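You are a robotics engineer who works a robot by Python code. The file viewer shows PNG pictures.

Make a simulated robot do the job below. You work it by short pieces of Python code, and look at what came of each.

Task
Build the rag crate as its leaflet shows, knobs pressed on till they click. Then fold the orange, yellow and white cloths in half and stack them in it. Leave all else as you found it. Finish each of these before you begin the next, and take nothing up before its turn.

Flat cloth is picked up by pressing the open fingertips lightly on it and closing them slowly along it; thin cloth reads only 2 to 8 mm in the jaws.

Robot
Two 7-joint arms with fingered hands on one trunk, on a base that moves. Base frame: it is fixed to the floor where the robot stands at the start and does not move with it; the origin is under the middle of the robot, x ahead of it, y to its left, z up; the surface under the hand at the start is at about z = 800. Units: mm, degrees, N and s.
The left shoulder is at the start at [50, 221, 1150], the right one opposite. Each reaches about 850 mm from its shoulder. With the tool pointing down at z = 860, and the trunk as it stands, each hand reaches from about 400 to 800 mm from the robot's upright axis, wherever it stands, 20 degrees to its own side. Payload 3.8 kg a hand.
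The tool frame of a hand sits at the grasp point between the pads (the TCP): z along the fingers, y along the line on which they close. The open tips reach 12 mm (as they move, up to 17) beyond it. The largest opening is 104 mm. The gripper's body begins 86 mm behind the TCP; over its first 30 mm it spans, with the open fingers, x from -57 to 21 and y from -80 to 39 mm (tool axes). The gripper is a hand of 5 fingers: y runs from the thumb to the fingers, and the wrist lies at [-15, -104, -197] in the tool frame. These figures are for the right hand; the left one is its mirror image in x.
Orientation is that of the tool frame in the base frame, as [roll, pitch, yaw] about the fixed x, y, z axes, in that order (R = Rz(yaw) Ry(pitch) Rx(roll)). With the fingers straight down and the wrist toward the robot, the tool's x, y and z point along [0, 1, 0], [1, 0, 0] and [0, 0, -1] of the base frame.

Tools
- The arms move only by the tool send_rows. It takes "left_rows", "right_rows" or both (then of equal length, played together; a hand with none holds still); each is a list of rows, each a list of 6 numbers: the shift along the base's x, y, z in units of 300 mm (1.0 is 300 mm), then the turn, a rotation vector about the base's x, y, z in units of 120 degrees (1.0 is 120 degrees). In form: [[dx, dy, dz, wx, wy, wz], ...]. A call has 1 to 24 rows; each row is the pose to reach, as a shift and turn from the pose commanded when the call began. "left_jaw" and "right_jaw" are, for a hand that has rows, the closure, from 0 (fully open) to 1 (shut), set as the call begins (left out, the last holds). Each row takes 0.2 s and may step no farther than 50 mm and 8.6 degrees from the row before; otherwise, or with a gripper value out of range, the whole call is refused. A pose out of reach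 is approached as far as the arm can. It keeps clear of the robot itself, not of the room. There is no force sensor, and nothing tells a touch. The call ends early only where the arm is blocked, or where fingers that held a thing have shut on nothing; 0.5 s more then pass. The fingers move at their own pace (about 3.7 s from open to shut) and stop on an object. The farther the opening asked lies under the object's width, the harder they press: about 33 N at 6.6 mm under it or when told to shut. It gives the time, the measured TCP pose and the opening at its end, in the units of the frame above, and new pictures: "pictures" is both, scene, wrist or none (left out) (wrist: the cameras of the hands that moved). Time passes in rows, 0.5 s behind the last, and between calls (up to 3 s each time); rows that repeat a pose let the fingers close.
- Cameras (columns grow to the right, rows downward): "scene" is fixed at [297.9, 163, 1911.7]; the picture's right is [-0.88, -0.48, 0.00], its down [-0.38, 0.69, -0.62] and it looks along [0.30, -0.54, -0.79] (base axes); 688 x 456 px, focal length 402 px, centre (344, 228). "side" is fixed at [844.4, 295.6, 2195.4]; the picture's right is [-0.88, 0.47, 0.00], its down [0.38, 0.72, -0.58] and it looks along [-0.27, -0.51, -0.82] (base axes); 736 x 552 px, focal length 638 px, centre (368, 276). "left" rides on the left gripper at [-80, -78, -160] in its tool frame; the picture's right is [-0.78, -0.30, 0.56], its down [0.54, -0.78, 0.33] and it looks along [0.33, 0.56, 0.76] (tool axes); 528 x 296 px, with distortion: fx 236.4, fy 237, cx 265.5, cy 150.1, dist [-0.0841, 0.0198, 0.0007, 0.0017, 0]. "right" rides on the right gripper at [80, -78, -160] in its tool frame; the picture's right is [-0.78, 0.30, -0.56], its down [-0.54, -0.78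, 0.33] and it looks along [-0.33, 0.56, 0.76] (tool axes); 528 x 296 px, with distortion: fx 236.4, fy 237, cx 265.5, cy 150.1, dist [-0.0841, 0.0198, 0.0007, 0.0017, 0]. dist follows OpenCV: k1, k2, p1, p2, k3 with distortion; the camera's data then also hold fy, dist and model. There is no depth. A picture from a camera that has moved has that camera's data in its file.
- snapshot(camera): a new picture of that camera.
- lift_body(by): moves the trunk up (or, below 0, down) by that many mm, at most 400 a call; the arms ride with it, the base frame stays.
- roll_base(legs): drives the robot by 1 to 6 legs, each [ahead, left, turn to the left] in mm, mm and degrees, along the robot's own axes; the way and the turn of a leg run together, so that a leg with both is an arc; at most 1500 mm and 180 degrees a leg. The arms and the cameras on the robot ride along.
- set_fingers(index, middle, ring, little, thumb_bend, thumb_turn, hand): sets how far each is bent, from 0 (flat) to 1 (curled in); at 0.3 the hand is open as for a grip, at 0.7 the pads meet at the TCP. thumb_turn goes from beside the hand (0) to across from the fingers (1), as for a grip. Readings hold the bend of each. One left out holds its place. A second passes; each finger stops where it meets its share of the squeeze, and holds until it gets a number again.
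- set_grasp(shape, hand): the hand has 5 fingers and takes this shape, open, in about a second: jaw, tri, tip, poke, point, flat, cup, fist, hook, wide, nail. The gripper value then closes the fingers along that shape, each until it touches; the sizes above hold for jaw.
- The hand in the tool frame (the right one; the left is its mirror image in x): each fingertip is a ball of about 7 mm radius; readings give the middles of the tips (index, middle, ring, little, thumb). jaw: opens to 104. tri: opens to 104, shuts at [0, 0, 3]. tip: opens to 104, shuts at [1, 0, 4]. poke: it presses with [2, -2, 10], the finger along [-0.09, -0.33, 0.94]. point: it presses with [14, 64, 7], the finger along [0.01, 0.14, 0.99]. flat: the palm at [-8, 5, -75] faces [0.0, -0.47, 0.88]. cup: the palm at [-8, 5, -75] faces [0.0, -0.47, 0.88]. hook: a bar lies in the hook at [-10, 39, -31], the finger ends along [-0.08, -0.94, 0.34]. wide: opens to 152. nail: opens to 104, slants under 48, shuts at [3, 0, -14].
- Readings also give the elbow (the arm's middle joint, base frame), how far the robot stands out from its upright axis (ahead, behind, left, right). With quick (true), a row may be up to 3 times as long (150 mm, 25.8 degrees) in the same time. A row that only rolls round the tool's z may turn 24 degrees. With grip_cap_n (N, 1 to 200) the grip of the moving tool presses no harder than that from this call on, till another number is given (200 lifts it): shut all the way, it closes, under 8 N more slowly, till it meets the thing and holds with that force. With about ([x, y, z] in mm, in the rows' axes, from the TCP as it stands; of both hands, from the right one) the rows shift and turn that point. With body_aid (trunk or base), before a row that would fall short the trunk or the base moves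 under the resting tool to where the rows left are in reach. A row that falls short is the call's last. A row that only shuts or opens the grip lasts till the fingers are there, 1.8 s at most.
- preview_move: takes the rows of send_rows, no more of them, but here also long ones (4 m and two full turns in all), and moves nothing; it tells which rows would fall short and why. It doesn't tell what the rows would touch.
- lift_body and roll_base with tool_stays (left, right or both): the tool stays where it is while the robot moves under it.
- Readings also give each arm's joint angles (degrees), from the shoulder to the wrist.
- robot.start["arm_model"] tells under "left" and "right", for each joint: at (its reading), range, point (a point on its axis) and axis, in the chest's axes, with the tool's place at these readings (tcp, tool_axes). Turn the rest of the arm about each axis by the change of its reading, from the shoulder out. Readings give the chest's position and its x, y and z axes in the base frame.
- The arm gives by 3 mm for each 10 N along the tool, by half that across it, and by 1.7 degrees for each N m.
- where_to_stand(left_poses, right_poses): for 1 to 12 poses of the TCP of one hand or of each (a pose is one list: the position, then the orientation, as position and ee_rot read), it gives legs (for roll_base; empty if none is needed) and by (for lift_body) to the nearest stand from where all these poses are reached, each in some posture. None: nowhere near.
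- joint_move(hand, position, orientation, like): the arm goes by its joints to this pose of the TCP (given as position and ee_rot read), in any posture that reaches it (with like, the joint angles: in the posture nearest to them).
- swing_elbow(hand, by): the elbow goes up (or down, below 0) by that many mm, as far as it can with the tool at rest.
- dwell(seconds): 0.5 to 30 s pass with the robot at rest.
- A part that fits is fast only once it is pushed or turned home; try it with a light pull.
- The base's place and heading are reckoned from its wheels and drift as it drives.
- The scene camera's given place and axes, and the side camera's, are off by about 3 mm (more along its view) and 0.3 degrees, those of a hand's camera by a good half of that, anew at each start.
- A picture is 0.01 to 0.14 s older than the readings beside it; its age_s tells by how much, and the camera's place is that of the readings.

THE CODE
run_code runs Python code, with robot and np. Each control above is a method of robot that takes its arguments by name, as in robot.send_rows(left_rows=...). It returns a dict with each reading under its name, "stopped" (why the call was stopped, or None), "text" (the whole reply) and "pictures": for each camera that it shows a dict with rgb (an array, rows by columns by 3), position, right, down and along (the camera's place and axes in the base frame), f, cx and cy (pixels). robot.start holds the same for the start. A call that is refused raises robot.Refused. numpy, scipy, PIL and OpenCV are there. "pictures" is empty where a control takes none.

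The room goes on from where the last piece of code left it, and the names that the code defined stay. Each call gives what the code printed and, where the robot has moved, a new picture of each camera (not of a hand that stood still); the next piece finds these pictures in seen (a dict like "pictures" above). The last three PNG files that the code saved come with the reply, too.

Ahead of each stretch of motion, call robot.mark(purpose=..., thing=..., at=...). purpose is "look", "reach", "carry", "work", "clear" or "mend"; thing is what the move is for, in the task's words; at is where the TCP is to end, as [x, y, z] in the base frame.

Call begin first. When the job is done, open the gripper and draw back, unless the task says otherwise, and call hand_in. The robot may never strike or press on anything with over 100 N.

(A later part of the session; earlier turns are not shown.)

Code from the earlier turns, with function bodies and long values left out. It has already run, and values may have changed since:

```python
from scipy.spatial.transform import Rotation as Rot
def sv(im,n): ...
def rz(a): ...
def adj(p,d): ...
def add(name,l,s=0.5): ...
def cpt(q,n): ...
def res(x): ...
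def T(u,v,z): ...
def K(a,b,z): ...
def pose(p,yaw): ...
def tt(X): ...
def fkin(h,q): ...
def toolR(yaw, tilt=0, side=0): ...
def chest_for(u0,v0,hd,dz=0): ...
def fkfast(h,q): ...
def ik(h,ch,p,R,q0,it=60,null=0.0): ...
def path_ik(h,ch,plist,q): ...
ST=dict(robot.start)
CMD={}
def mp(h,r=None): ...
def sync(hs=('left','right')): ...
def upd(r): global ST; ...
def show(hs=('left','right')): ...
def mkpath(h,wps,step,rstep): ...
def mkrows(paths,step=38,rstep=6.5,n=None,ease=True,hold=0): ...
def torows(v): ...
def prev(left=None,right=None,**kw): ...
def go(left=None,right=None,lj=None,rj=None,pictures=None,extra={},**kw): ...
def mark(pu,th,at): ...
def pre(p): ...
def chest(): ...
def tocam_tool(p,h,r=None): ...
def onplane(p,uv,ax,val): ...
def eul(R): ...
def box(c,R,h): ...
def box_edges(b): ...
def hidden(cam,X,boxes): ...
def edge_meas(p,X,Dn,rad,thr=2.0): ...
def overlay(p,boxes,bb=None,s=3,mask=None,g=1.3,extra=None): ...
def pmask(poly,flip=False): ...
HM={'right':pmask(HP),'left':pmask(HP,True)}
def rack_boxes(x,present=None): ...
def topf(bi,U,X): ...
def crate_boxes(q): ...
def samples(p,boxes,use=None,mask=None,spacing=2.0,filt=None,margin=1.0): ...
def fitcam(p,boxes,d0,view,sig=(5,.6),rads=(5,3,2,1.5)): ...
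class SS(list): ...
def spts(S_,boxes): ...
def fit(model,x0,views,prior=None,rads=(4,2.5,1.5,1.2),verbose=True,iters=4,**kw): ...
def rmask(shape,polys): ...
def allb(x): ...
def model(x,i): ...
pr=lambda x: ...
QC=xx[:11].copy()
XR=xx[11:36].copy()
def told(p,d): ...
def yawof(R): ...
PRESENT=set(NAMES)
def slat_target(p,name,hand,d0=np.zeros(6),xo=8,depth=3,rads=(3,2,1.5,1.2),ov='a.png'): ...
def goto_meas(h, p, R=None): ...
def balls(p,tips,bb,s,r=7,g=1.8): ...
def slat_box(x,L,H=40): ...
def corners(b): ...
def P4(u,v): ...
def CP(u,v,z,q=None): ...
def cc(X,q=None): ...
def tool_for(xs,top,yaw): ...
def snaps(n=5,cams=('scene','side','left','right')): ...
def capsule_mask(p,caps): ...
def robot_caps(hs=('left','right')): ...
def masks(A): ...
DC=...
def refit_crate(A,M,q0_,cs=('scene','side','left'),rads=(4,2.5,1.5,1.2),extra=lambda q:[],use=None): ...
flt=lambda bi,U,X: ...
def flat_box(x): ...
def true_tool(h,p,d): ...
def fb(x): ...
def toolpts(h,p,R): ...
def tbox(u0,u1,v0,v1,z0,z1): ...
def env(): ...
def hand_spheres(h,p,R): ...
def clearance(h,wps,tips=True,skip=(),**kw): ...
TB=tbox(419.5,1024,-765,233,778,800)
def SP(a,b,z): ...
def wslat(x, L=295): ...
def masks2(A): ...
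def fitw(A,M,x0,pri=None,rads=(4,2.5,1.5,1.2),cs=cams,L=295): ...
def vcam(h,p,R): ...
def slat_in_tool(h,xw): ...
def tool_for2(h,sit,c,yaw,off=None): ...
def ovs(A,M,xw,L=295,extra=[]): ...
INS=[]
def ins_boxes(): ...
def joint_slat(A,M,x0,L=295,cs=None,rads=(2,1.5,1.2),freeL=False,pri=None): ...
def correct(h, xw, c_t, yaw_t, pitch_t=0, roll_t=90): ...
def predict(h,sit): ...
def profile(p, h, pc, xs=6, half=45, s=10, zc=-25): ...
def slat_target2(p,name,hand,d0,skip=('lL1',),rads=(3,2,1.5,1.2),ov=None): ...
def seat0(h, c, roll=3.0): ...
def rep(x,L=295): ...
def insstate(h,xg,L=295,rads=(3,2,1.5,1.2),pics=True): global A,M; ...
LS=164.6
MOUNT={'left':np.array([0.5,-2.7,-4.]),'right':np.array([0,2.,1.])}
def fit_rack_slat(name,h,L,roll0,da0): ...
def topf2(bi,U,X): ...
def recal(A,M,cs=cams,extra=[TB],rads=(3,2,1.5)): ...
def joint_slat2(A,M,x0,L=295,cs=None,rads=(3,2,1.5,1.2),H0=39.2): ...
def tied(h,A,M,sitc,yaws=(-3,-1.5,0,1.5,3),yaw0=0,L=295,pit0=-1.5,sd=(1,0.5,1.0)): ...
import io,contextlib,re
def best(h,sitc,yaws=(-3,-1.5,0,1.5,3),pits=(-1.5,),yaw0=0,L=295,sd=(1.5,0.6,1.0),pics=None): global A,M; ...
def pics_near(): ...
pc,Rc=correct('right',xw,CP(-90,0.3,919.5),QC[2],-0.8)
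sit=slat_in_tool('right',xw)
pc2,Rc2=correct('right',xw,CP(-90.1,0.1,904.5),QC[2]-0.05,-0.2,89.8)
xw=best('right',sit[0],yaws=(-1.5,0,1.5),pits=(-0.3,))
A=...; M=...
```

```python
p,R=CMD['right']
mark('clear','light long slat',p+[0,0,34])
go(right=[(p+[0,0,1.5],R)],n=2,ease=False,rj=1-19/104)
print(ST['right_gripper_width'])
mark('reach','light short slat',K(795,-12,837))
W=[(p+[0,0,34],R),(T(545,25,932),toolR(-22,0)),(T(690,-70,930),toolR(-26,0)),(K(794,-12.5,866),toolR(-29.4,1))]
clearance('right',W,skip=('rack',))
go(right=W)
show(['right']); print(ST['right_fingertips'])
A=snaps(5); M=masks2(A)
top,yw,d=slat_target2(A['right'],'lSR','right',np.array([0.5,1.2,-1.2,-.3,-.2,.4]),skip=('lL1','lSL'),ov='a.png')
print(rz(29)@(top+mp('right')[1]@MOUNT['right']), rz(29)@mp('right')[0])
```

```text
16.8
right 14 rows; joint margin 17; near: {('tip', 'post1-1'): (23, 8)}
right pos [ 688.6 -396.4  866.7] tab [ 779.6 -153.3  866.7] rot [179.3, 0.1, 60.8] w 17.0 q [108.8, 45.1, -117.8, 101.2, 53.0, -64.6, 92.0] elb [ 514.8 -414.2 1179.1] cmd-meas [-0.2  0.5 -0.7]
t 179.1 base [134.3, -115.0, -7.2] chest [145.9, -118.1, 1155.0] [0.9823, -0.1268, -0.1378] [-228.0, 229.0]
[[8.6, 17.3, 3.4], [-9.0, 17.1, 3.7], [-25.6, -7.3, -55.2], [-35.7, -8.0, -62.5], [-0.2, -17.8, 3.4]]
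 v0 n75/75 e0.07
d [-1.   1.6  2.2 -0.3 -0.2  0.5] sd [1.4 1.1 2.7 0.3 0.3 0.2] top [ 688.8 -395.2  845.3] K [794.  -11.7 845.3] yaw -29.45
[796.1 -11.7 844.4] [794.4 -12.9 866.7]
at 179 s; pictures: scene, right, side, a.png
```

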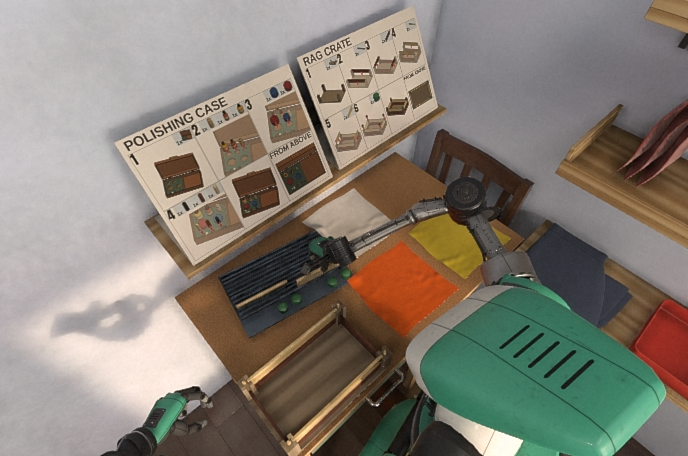

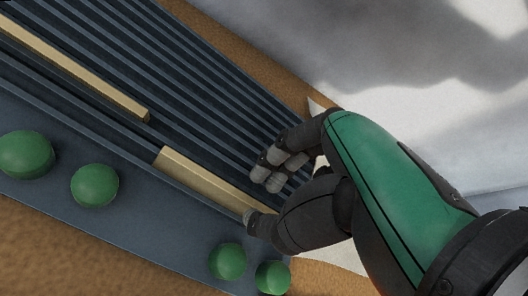

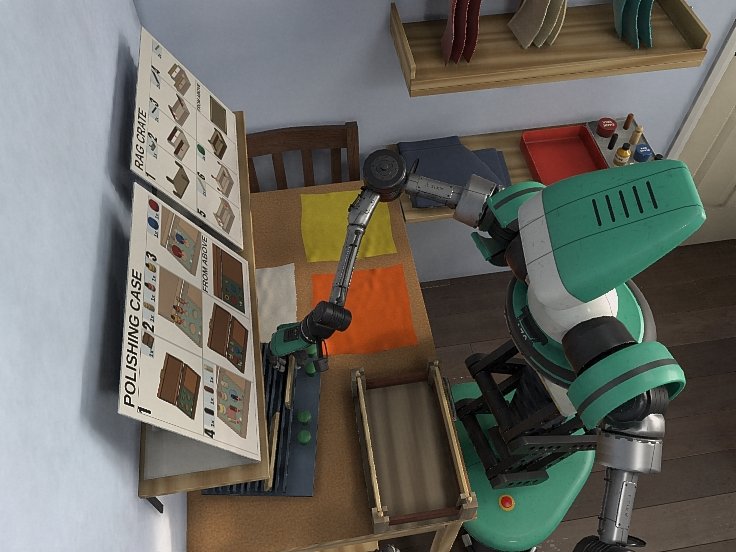

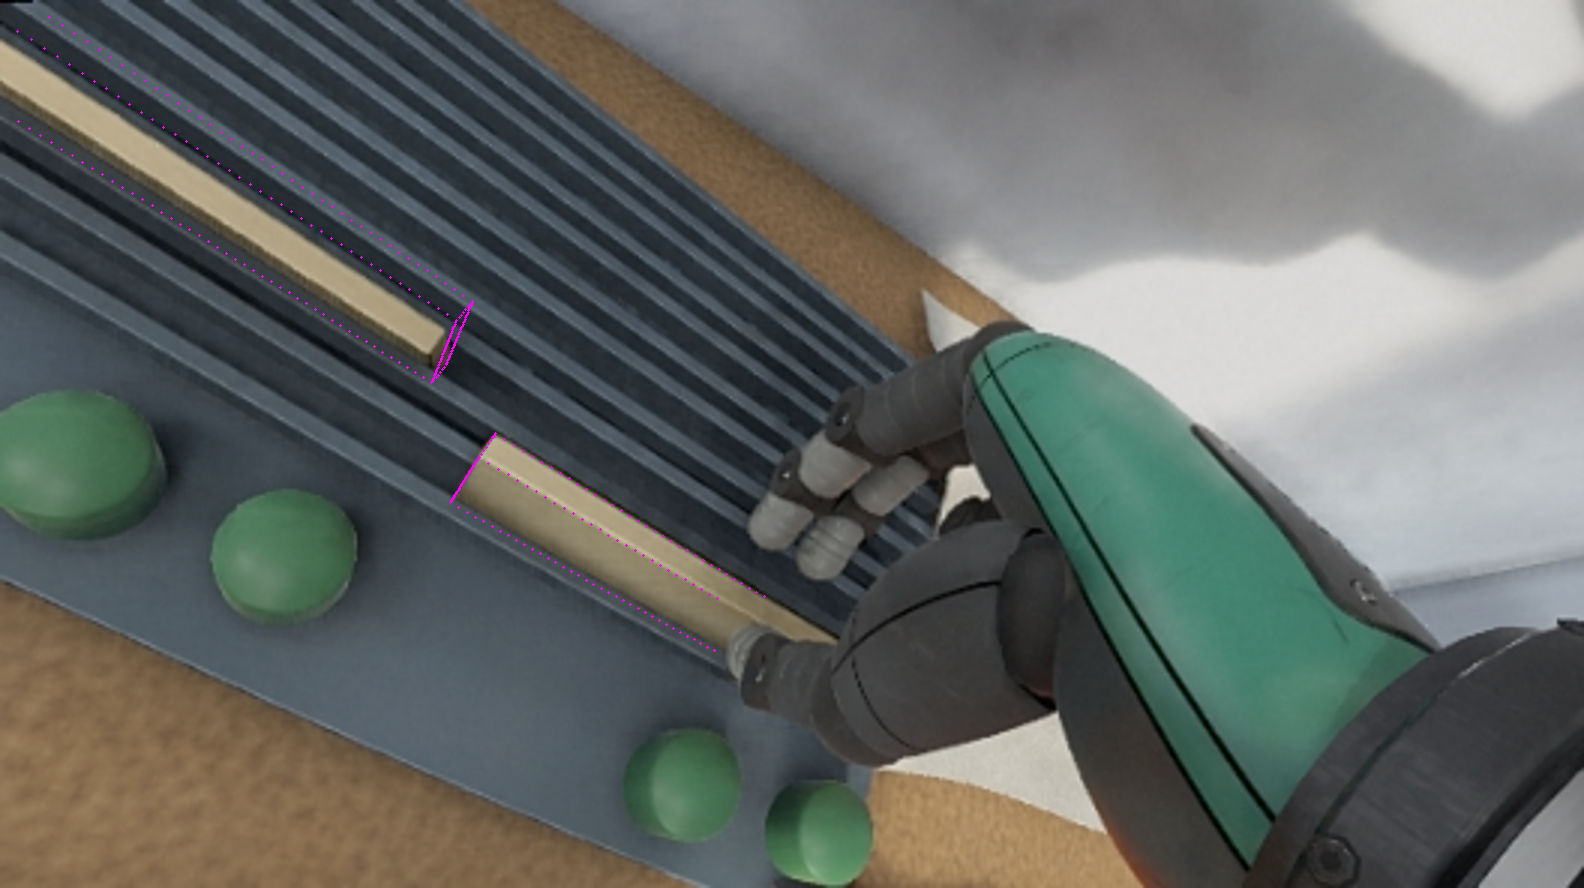

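```python
AK={c:A[c] for c in A}; MK=M.copy()
Rg=toolR(-29.4,1)
go(right=[(K(795.2,-12.2,856),Rg),(K(795.2,-12.2,837.3),Rg)],step=10)
show(['right']); e=CMD['right'][0]-mp('right')[0]
if e[2]>-1.8:
    go(right=[CMD['right']],n=1,ease=False,rj=1.0,extra=dict(grip_cap_n=7))
    print(ST['time'],ST['right_gripper_width'],ST['right_fingertips'])
    if ST['right_gripper_width']<7:
        mark('carry','light short slat',CP(0,-155,882))
        r=go(right=[(K(795.2,-12.2,852),Rg),(K(790,-12.2,890),Rg)],step=14)
        PRESENT.discard('lSR'); show(['right']); print(ST['right_fingertips'])
        DC['right']=np.array([0.5,1.2,-1.2,-.3,-.2,.4]); A=snaps(4); M=masks2(A)
        x0=predict('right',seat0('right',[0,-3.8,8.8],0))
        xw=fitw(A,M,x0,pri=lambda x:(x-x0)/np.array([1,1,1,2,3,2]),cs=('right','left'),rads=(4,3,2,1.5,1.2),L=LS)
        sit=slat_in_tool('right',xw); print(sit[0], np.degrees(Rot.from_matrix(sit[1]@seat0('right',[0,0,0],0)[1].T).as_rotvec()))
        ovs(A,M,xw,LS)
```

```text
right pos [ 690.4 -396.6  838. ] tab [ 781.4 -152.9  838. ] rot [179.2, 0.1, 60.9] w 17.0 q [106.3, 43.5, -119.6, 99.1, 50.4, -62.1, 94.6] elb [ 519.9 -407.1 1168.9] cmd-meas [-0.8  0.4 -0.7]
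t 180.3 base [134.3, -115.0, -7.2] chest [145.9, -118.3, 1155.2] [0.9823, -0.1268, -0.138] [-228.0, 229.0]
181.6 3.8 [[9.0, 9.2, 4.3], [-8.5, 10.2, 3.1], [-24.8, -6.8, -59.6], [-35.9, -8.0, -65.2], [-0.1, -10.3, 3.0]]
right pos [ 685.5 -394.   891. ] tab [ 775.9 -152.1  891. ] rot [179.2, 0.0, 60.9] w 4.0 q [112.1, 45.8, -117.8, 103.1, 55.6, -66.3, 91.0] elb [ 510.8 -417.7 1192. ] cmd-meas [-0.5  0.3 -1. ]
t 183.0 base [134.3, -115.0, -7.2] chest [145.5, -118.1, 1155.8] [0.9824, -0.1268, -0.137] [-228.0, 229.0]
[[9.0, 9.2, 4.3], [-8.5, 10.2, 3.1], [-25.2, -3.8, -65.2], [-36.0, -5.9, -70.0], [-0.1, -10.3, 3.0]]
 v0 n114/116 e0.19 v1 n144/154 e0.08
[ 0.4 -3.5  7.5] [ 0.9 -0.7 -2.1]
at 183 s; pictures: scene, right, side, a.png, b.png
```

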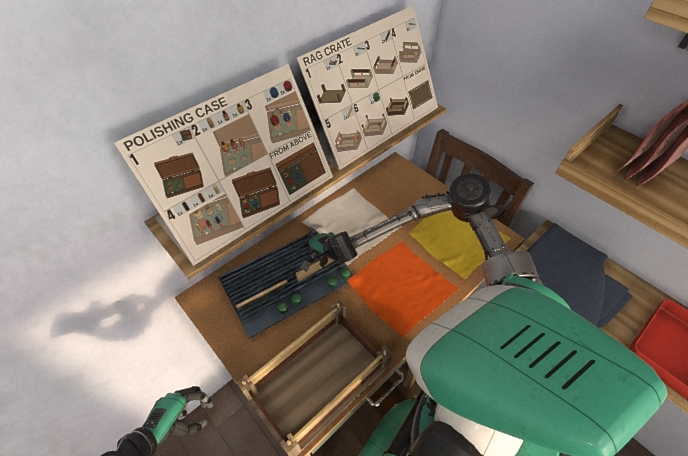

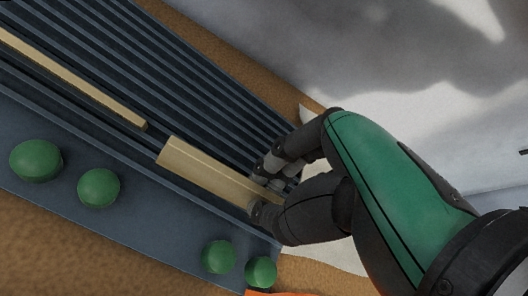

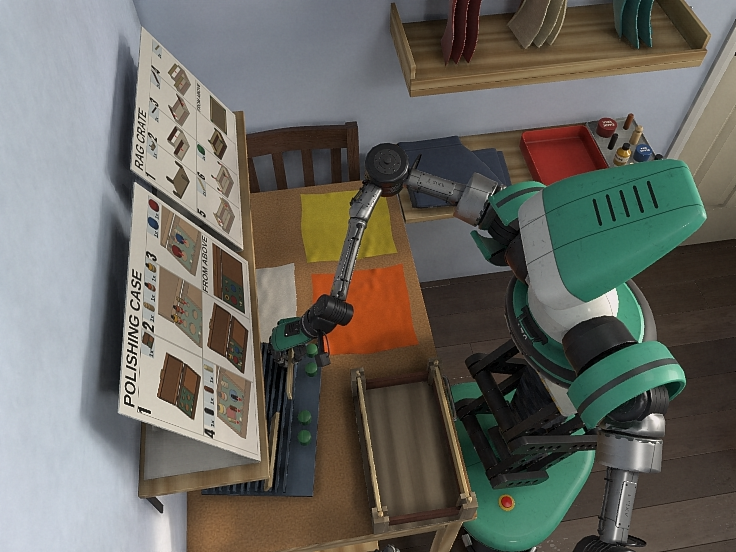

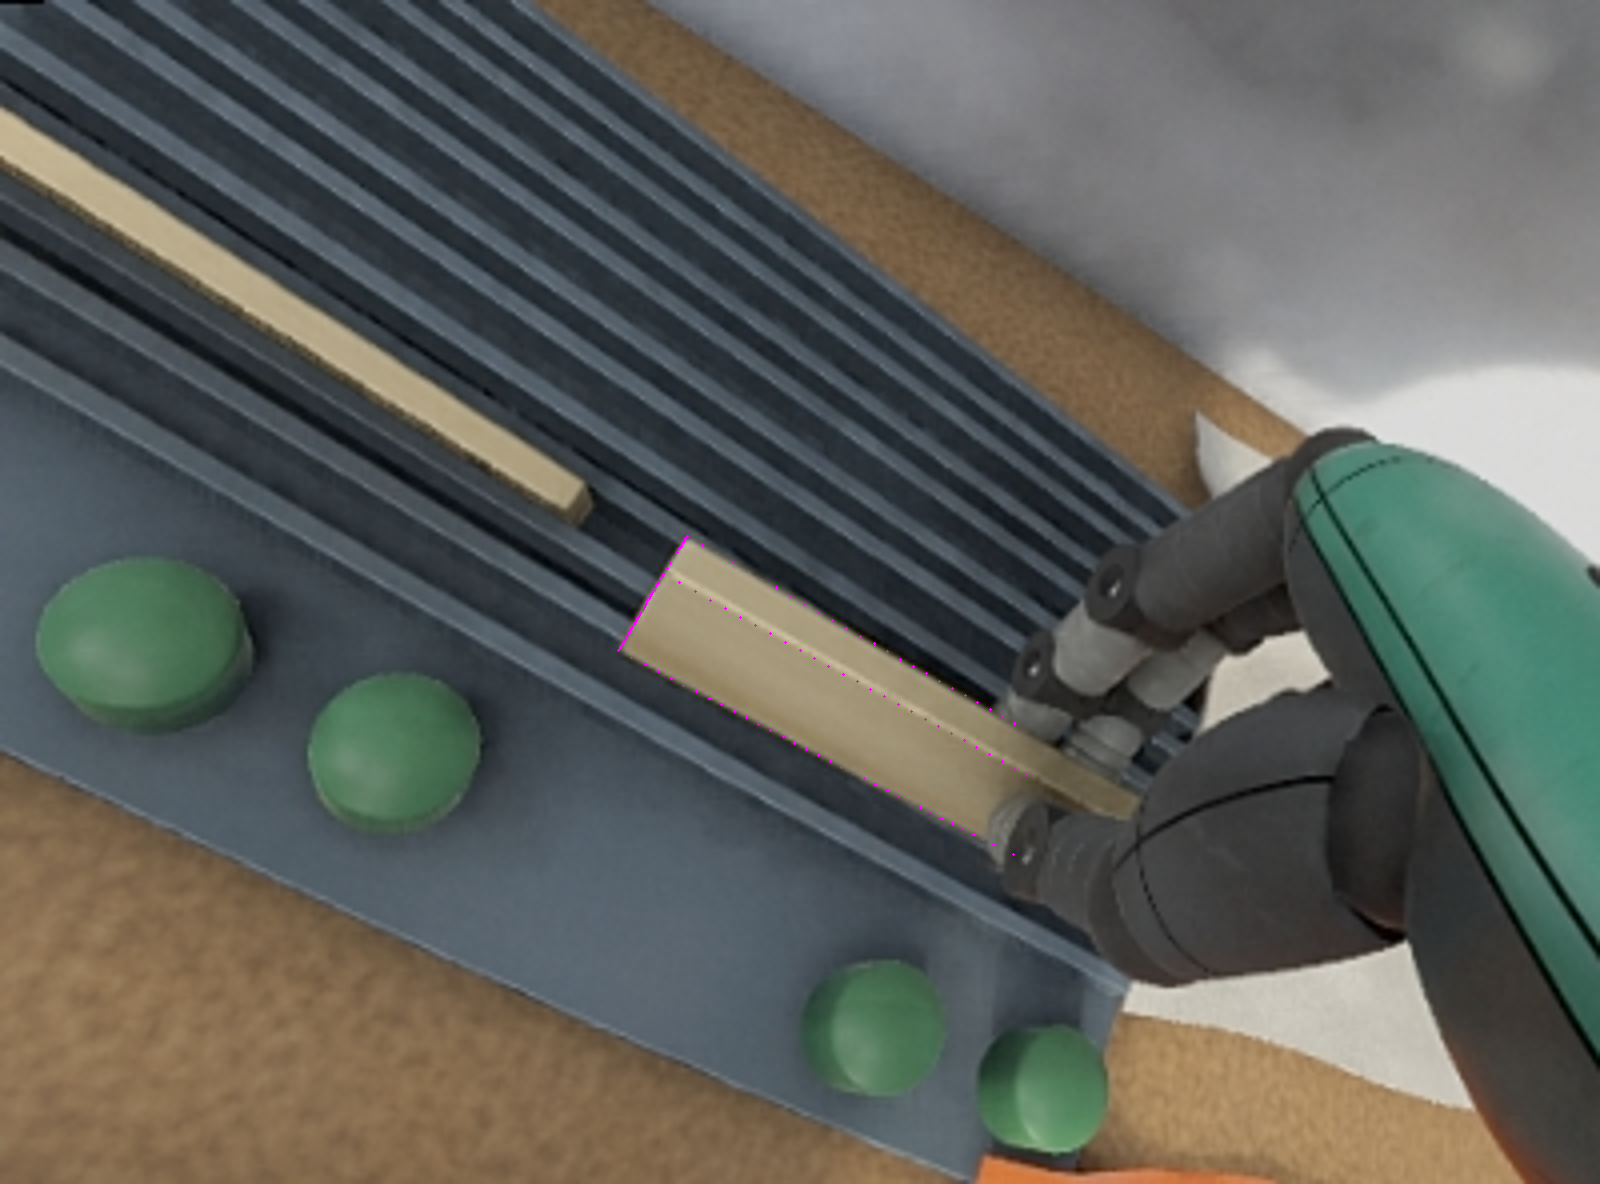

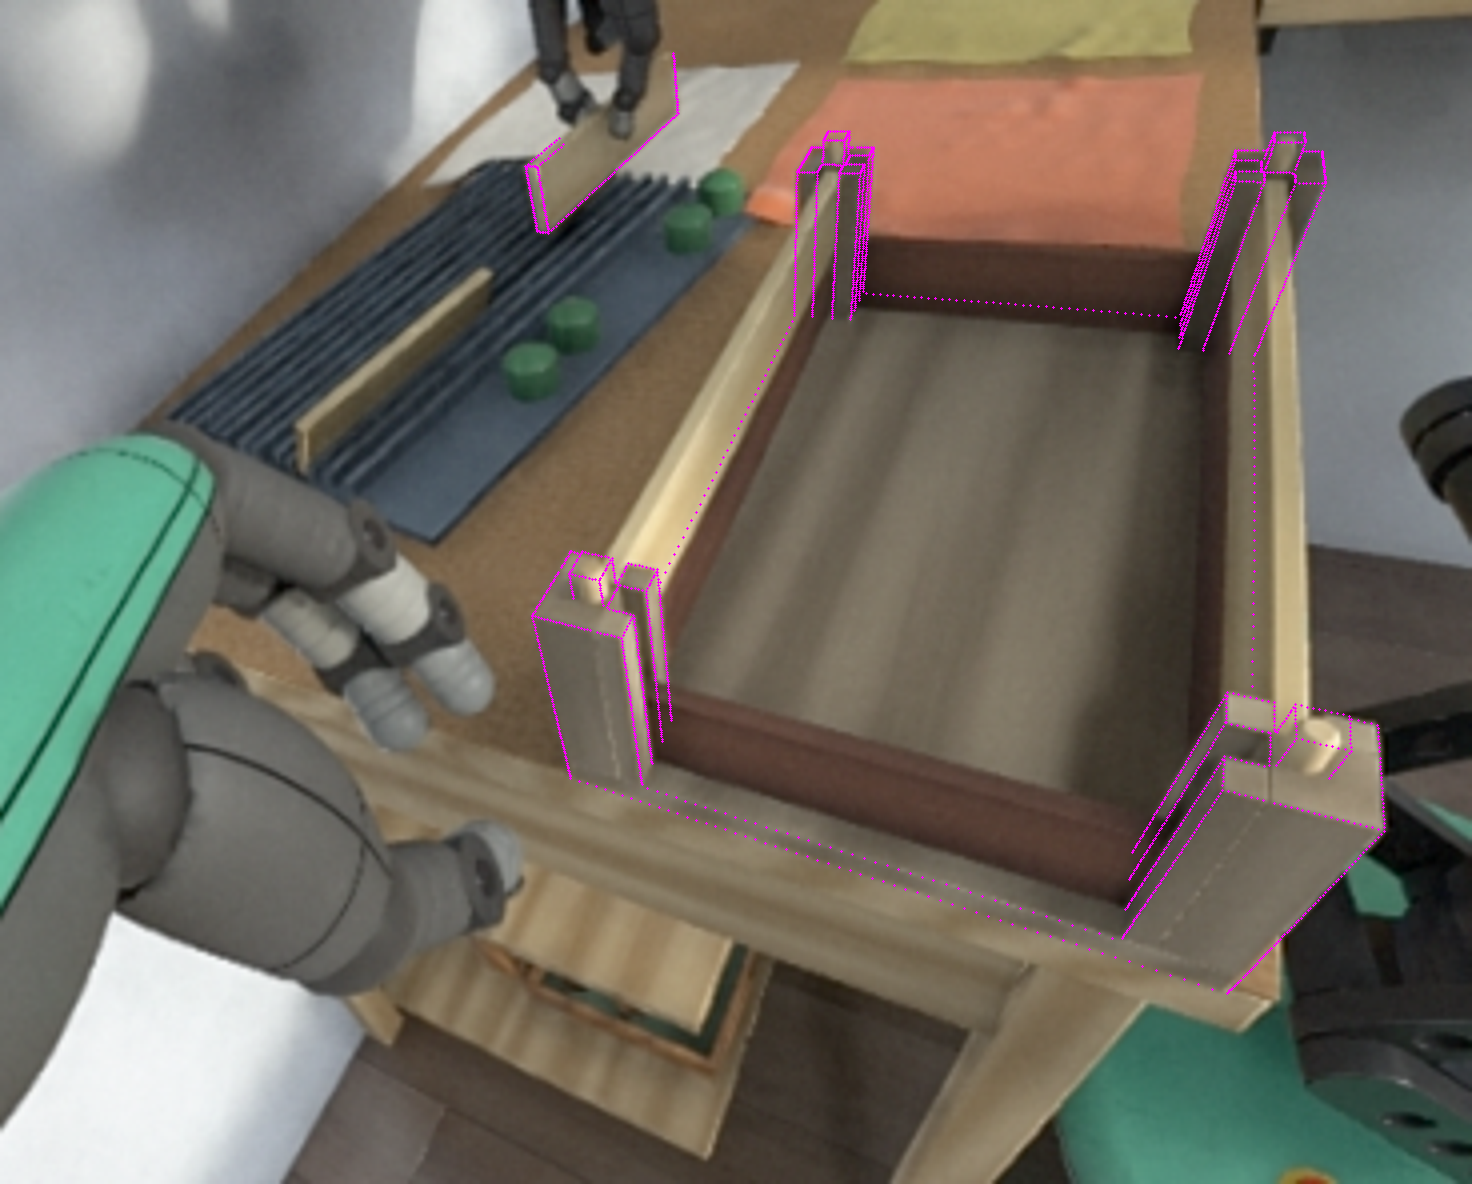

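```python
pt,Rt=tool_for2('right',sit,CP(2,-156,935),QC[2]+90); print(pt,eul(Rt))
Wc=[(T(735,-145,945),toolR(-8)),(T(630,-118,955),toolR(35)),(pt,Rt)]
clearance('right',Wc,skip=('rack',))
r=go(right=Wc,step=32)
show(['right']); print(ST['right_fingertips'])
A=snaps(5); M=masks2(A)
DC['right']=np.array([-1.8,3.5,-2.8,-0.7,-0.1,0.6]); xw=predict('right',sit)
recal(A,M,('right','left'),extra=[wslat(xw,LS),TB]+ins_boxes(),rads=(4,3,2,1.5))
xw=best('right',sit[0],yaws=(-2,0,2),pits=(0,),yaw0=90,L=LS,sd=(2,0.7,1.2))
def pics_r():
    Bx=crate_boxes(QC)+[tied.sl(xw)]
    sv(overlay(adj(A['right'],DC['right']),Bx,(100,110,340,280),6,M['right'],g=1.8),'a.png')
    sv(overlay(adj(A['left'],DC['left']),Bx,(350,0,500,90),9,M['left']),'c.png')
pics_r()
```

```text
[ 481.1 -257.5  943.1] [178.93241261902878, -0.968092690206577, 158.4439879651216]
right 17 rows; joint margin 11; near: {}
right pos [ 481.7 -258.   944.1] tab [539.1 -89.  944.1] rot [178.7, -0.9, 158.4] w 4.0 q [118.1, 68.3, -113.1, 133.1, 104.4, -45.0, -17.9] elb [ 436.8 -504.1 1184.1] cmd-meas [-0.6  0.5 -1. ]
t 186.9 base [134.3, -115.0, -7.2] chest [146.2, -118.2, 1154.7] [0.9822, -0.1267, -0.1386] [-228.0, 229.0]
[[9.0, 9.2, 4.3], [-8.5, 10.2, 3.1], [-25.2, -3.8, -65.2], [-36.0, -5.9, -70.0], [-0.1, -10.3, 3.0]]
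 v0 n633/692 e0.21
   right [-2.2  3.7 -3.2 -0.7 -0.2  0.5]
 v0 n983/1081 e0.24
   left [ 0.3 -0.6  3.8 -0.3 -0.3  0.1]
scores [2.85, 2.84, 2.84]
 v0 n97/130 e0.19 v1 n193/195 e0.20 v2 n178/193 e0.19 v3 n105/124 e0.17
  centre [  -0.89 -155.19  933.37] dyaw -0.42 roll 91.13 pitch 0.26 bottom ends [ -83.28 -154.99  913.75] [  81.31 -156.19  913.  ]
at 187 s; pictures: scene, right, side, a.png, c.png
```

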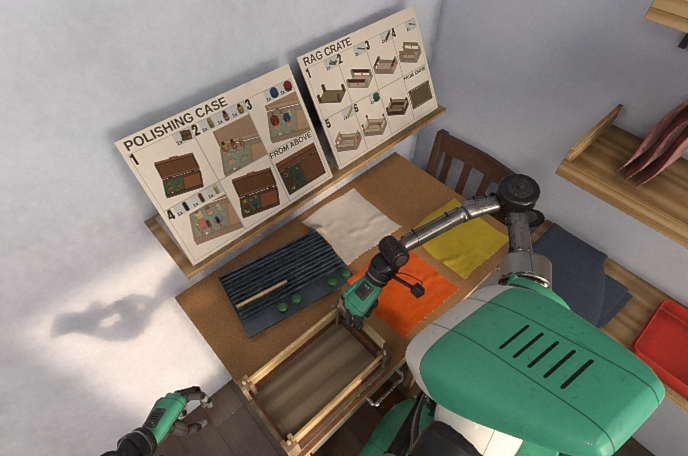

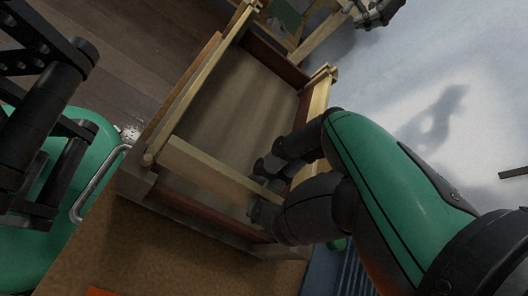

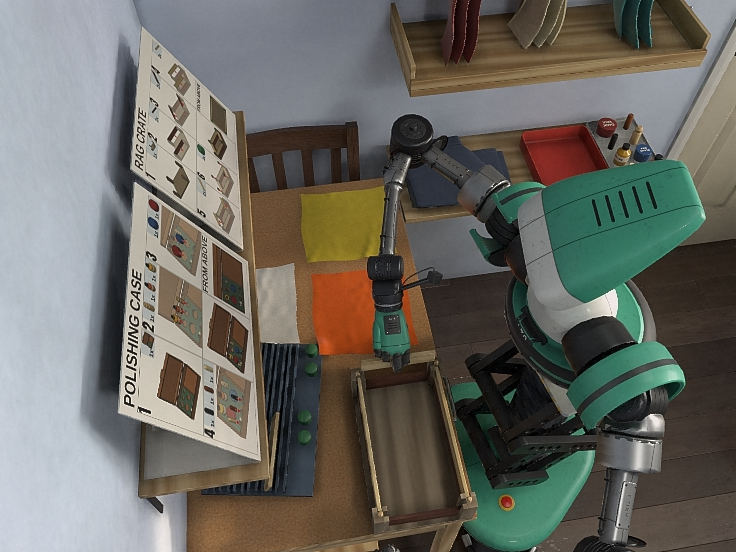

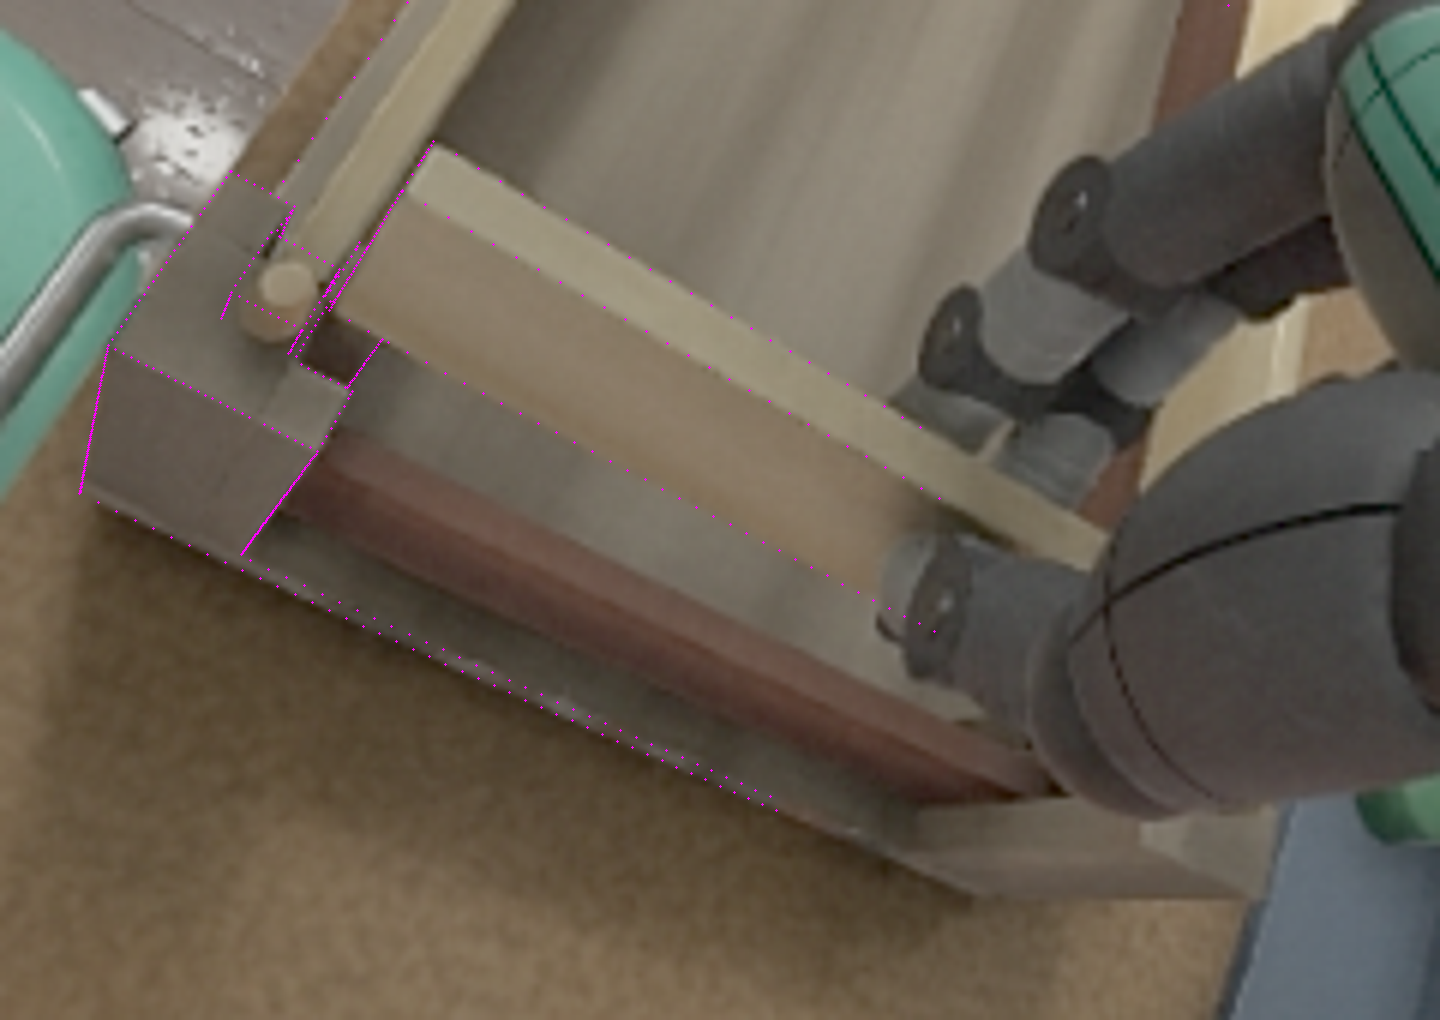

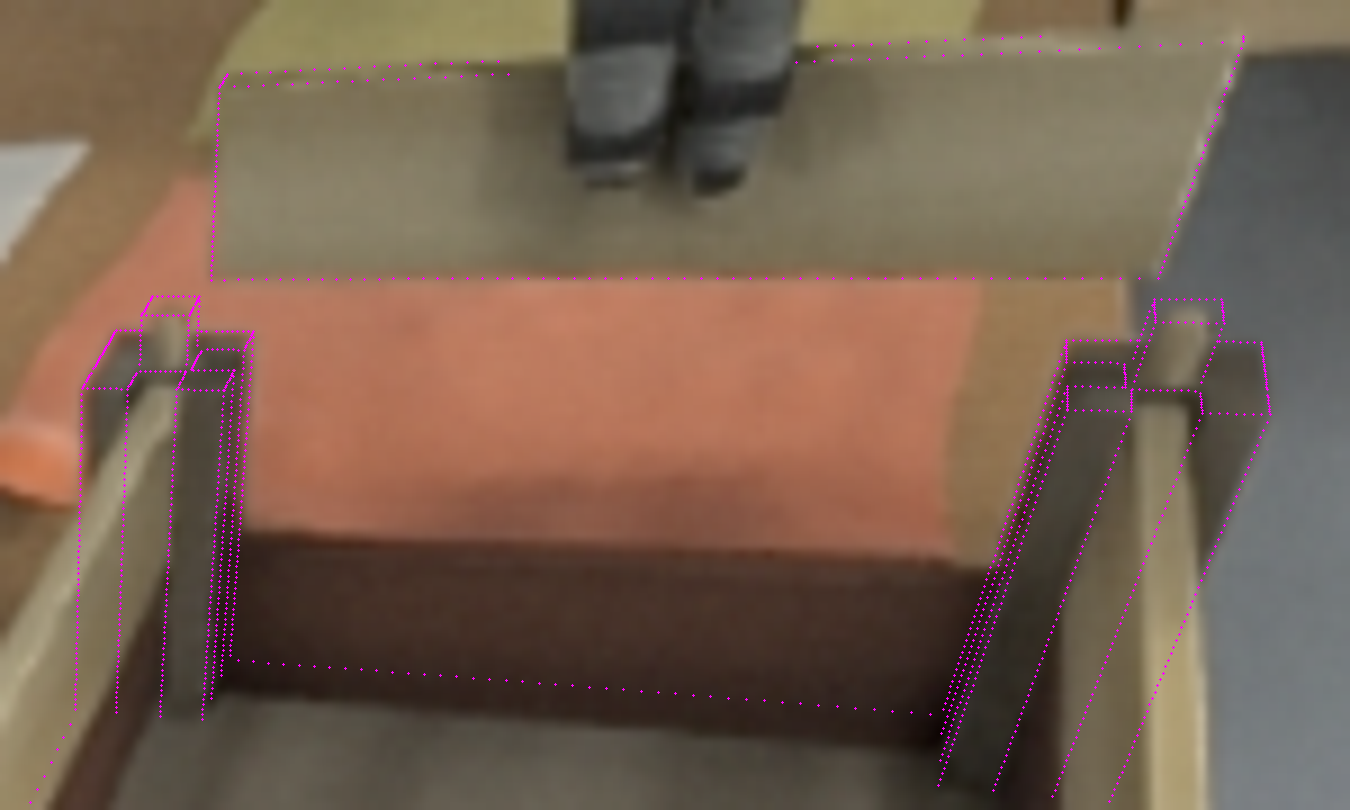

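```python
sit=slat_in_tool('right',xw)
pc,Rc=correct('right',xw,CP(0,-155,917.8),QC[2]+90,-0.2)
go(right=[(pc+[0,0,9],Rc),(pc,Rc)],step=7)
show(['right'])
A=snaps(5); M=masks2(A); recal(A,M,('right',),extra=[wslat(predict('right',sit),LS),TB]+ins_boxes())
xw=best('right',sit[0],yaws=(-1,0,1),pits=(0,),yaw0=90,L=LS); pics_r()
c=cc(xw[:3]); dy=xw[3]-QC[2]-90
if abs(c[0])<1.2 and abs(c[1]+155)<1.2 and abs(dy)<0.8:
    pc,Rc=correct('right',xw,CP(c[0]*.3,-155+(c[1]+155)*.3,xw[2]-1.2),QC[2]+90+dy*.3,xw[5],90)
    go(right=[(pc,Rc),(pc+[0,0,-12],Rc)],step=3.8,ease=False)
    show(['right'])
    A=snaps(4); M=masks2(A); recal(A,M,('right',),extra=[wslat(predict('right',sit),LS),TB]+ins_boxes())
    xw=best('right',sit[0],yaws=(-1,0,1),pits=(0,),yaw0=90,L=LS); pics_r()
```

```text
right pos [ 483.  -258.2  928.8] tab [540.4 -88.8 928.8] rot [177.6, -0.7, 158.9] w 4.0 q [115.6, 68.7, -113.9, 132.9, 102.8, -42.5, -19.9] elb [ 437.2 -505.1 1178.1] cmd-meas [-1.1  0.5 -1.3]
t 187.9 base [134.3, -115.0, -7.2] chest [146.2, -118.2, 1154.7] [0.9822, -0.1267, -0.1386] [-228.0, 229.0]
 v0 n594/646 e0.19
   right [-2.3  4.1 -2.5 -0.7 -0.2  0.5]
scores [2.84, 2.84, 2.81]
 v0 n109/130 e0.21 v1 n196/196 e0.18 v2 n195/204 e0.33 v3 n129/147 e0.18
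  centre [   0.27 -154.19  918.36] dyaw 0.22 roll 89.76 pitch 0.15 bottom ends [ -82.08 -154.42  898.57] [  82.52 -153.8   898.15]
right pos [ 482.4 -258.6  915.1] tab [540.  -89.3 915.1] rot [178.0, -0.3, 158.9] w 3.2 q [114.0, 68.3, -114.9, 132.8, 100.1, -41.1, -19.3] elb [ 438.9 -504.4 1174.1] cmd-meas [-0.9  0.5 -0.8]
t 189.3 base [134.3, -115.0, -7.2] chest [146.1, -118.3, 1154.7] [0.9822, -0.1267, -0.1385] [-228.0, 229.0]
 v0 n539/597 e0.14
   right [-2.3  4.2 -2.6 -0.8 -0.2  0.6]
scores [2.9, 2.9, 2.89]
 v0 n99/111 e0.17 v1 n180/182 e0.19 v2 n176/189 e0.32 v3 n97/113 e0.16
  centre [  -0.2  -155.    904.29] dyaw -0.31 roll 91.14 pitch -0.70 bottom ends [ -82.24 -154.95  883.28] [  82.34 -155.85  885.3 ]
at 189 s; pictures: scene, right, side, a.png, c.png
```

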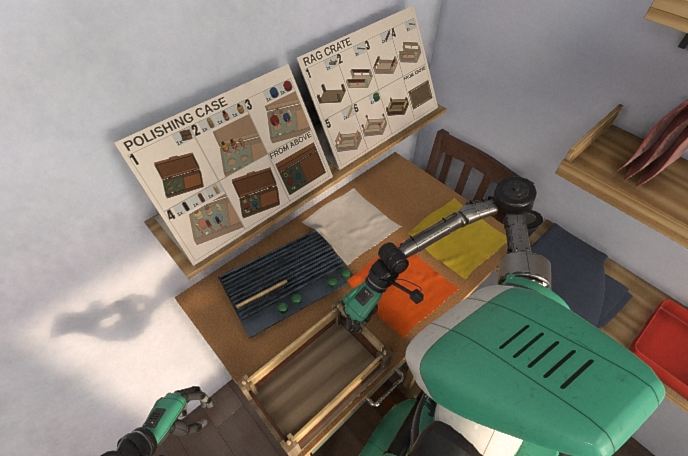

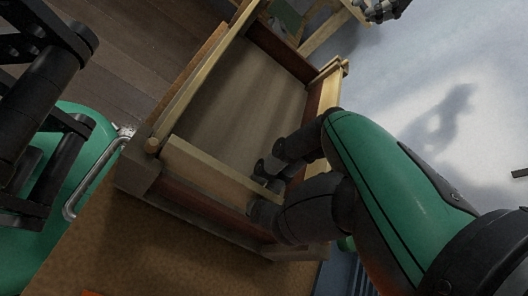

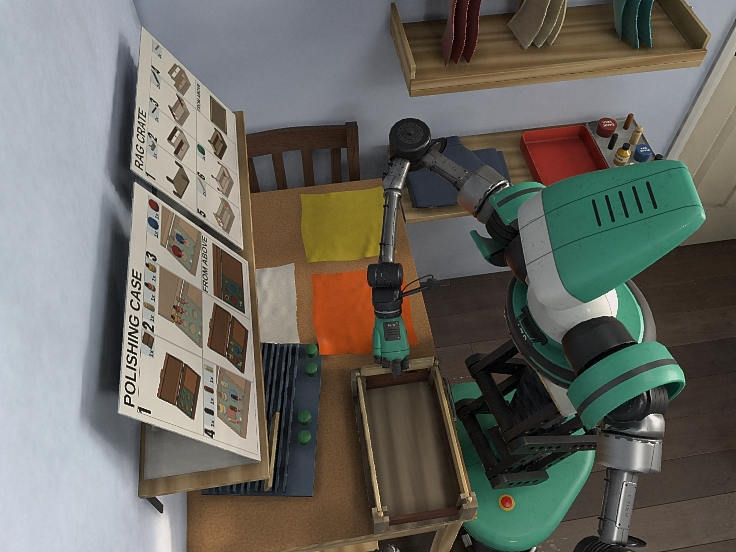

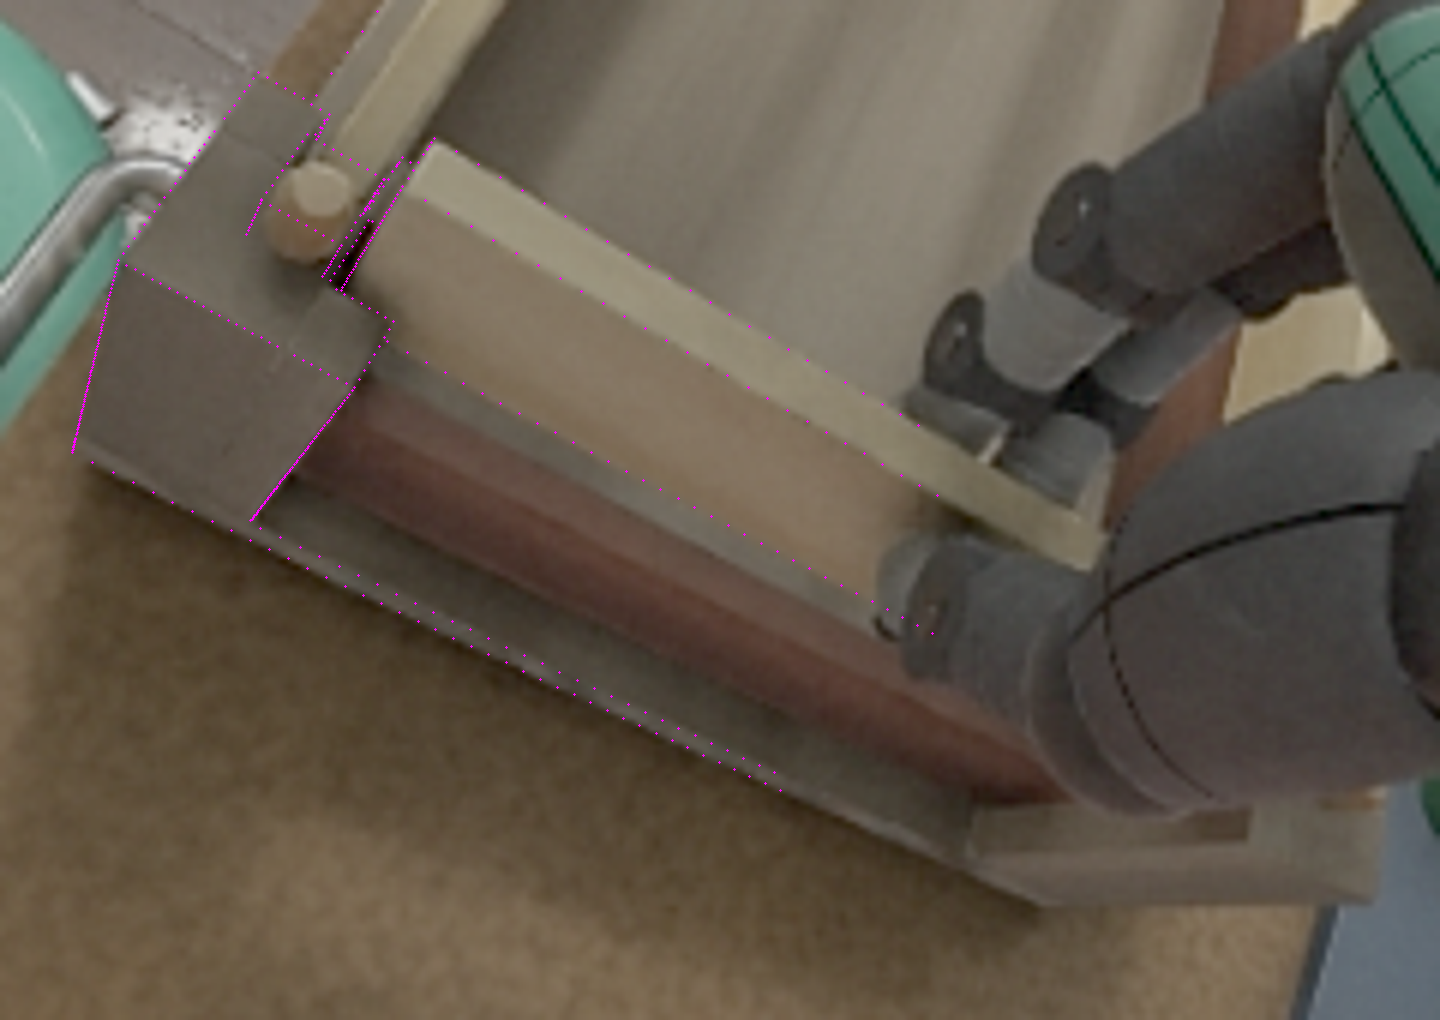

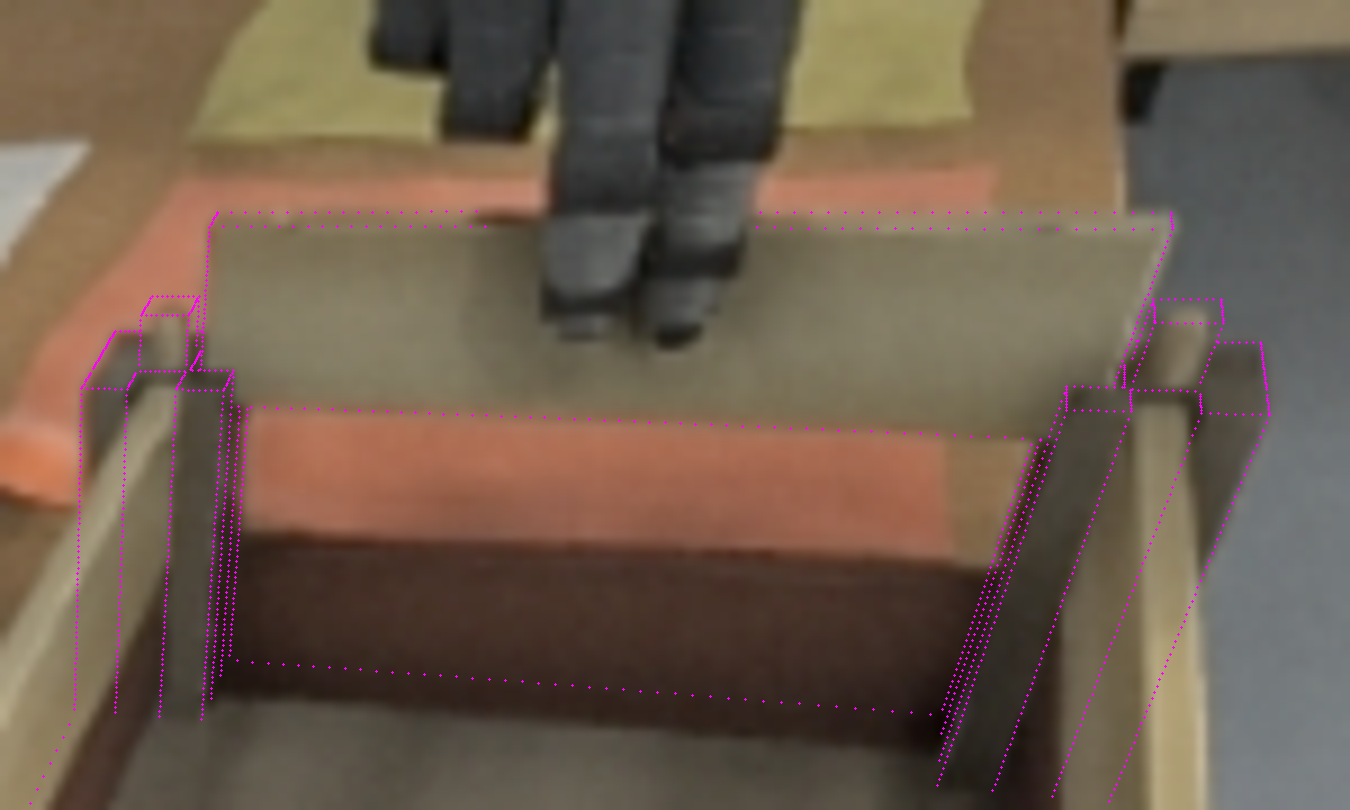

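```python
p,R=CMD['right']
go(right=[(p+[0,0,-(xw[2]-872+1.5)],R)],step=9)
show(['right']); A=snaps(4); M=masks2(A); INS.append((0,-155,872,90,LS))
recal(A,M,('right','left'),extra=[TB]+ins_boxes())
sv(overlay(adj(A['right'],DC['right']),crate_boxes(QC)+ins_boxes(),(100,40,340,280),5,M['right'],g=1.8),'a.png')
b=rack_boxes(XR)[2]; x0=np.r_[b[0]+rz(-29)@[-4,0,0],-29,78,0]
PV=[adj(A['left'],DC['left']),adj(AK['right'],np.array([0.5,1.2,-1.2,-.3,-.2,.4])),adj(A['scene'],DC['scene'])]
xs=fit(lambda x,i:(PV[i],[wslat(x,LS)]),x0,[dict(use=[0],mask=m,filt=topf2) for m in (M['left'],HM['right'],M['scene'])],lambda x:(x-x0)/np.array([3,3,.4,.5,5,.1]),rads=(4,3,2,1.5,1.2))
print(rz(29)@xs[:3],xs[3:]); c,Rs,_=wslat(xs,LS); print('top',rz(29)@(c-Rs@[20,0,0]))
sv(overlay(PV[0],crate_boxes(QC)+ins_boxes()+[wslat(xs,LS)],(200,0,528,230),4,M['left']),'b.png')
```

```text
right pos [ 482.6 -258.3  883. ] tab [540.1 -89.  883. ] rot [178.0, -0.2, 158.8] w 3.2 q [111.2, 66.6, -118.6, 131.4, 95.7, -36.6, -19.3] elb [ 445.6 -499.  1169.1] cmd-meas [-1.1  0.2 -2.5]
t 190.7 base [134.3, -115.0, -7.2] chest [145.3, -118.1, 1155.5] [0.9824, -0.1268, -0.1371] [-228.0, 229.0]
 v0 n514/562 e0.13
   right [-2.   4.1 -2.  -0.7 -0.2  0.6]
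 v0 n928/1001 e0.23
   left [ 0.5 -0.8  4.1 -0.2 -0.4  0.1]
 v0 n106/152 e0.20 v1 n53/98 e2.17 v2 n148/152 e0.22
[818.8 179.3 827.5] [-28.6  70.2  -0. ]
top [812.1 179.3 846.3]
at 191 s; pictures: scene, right, side, a.png, b.png
```

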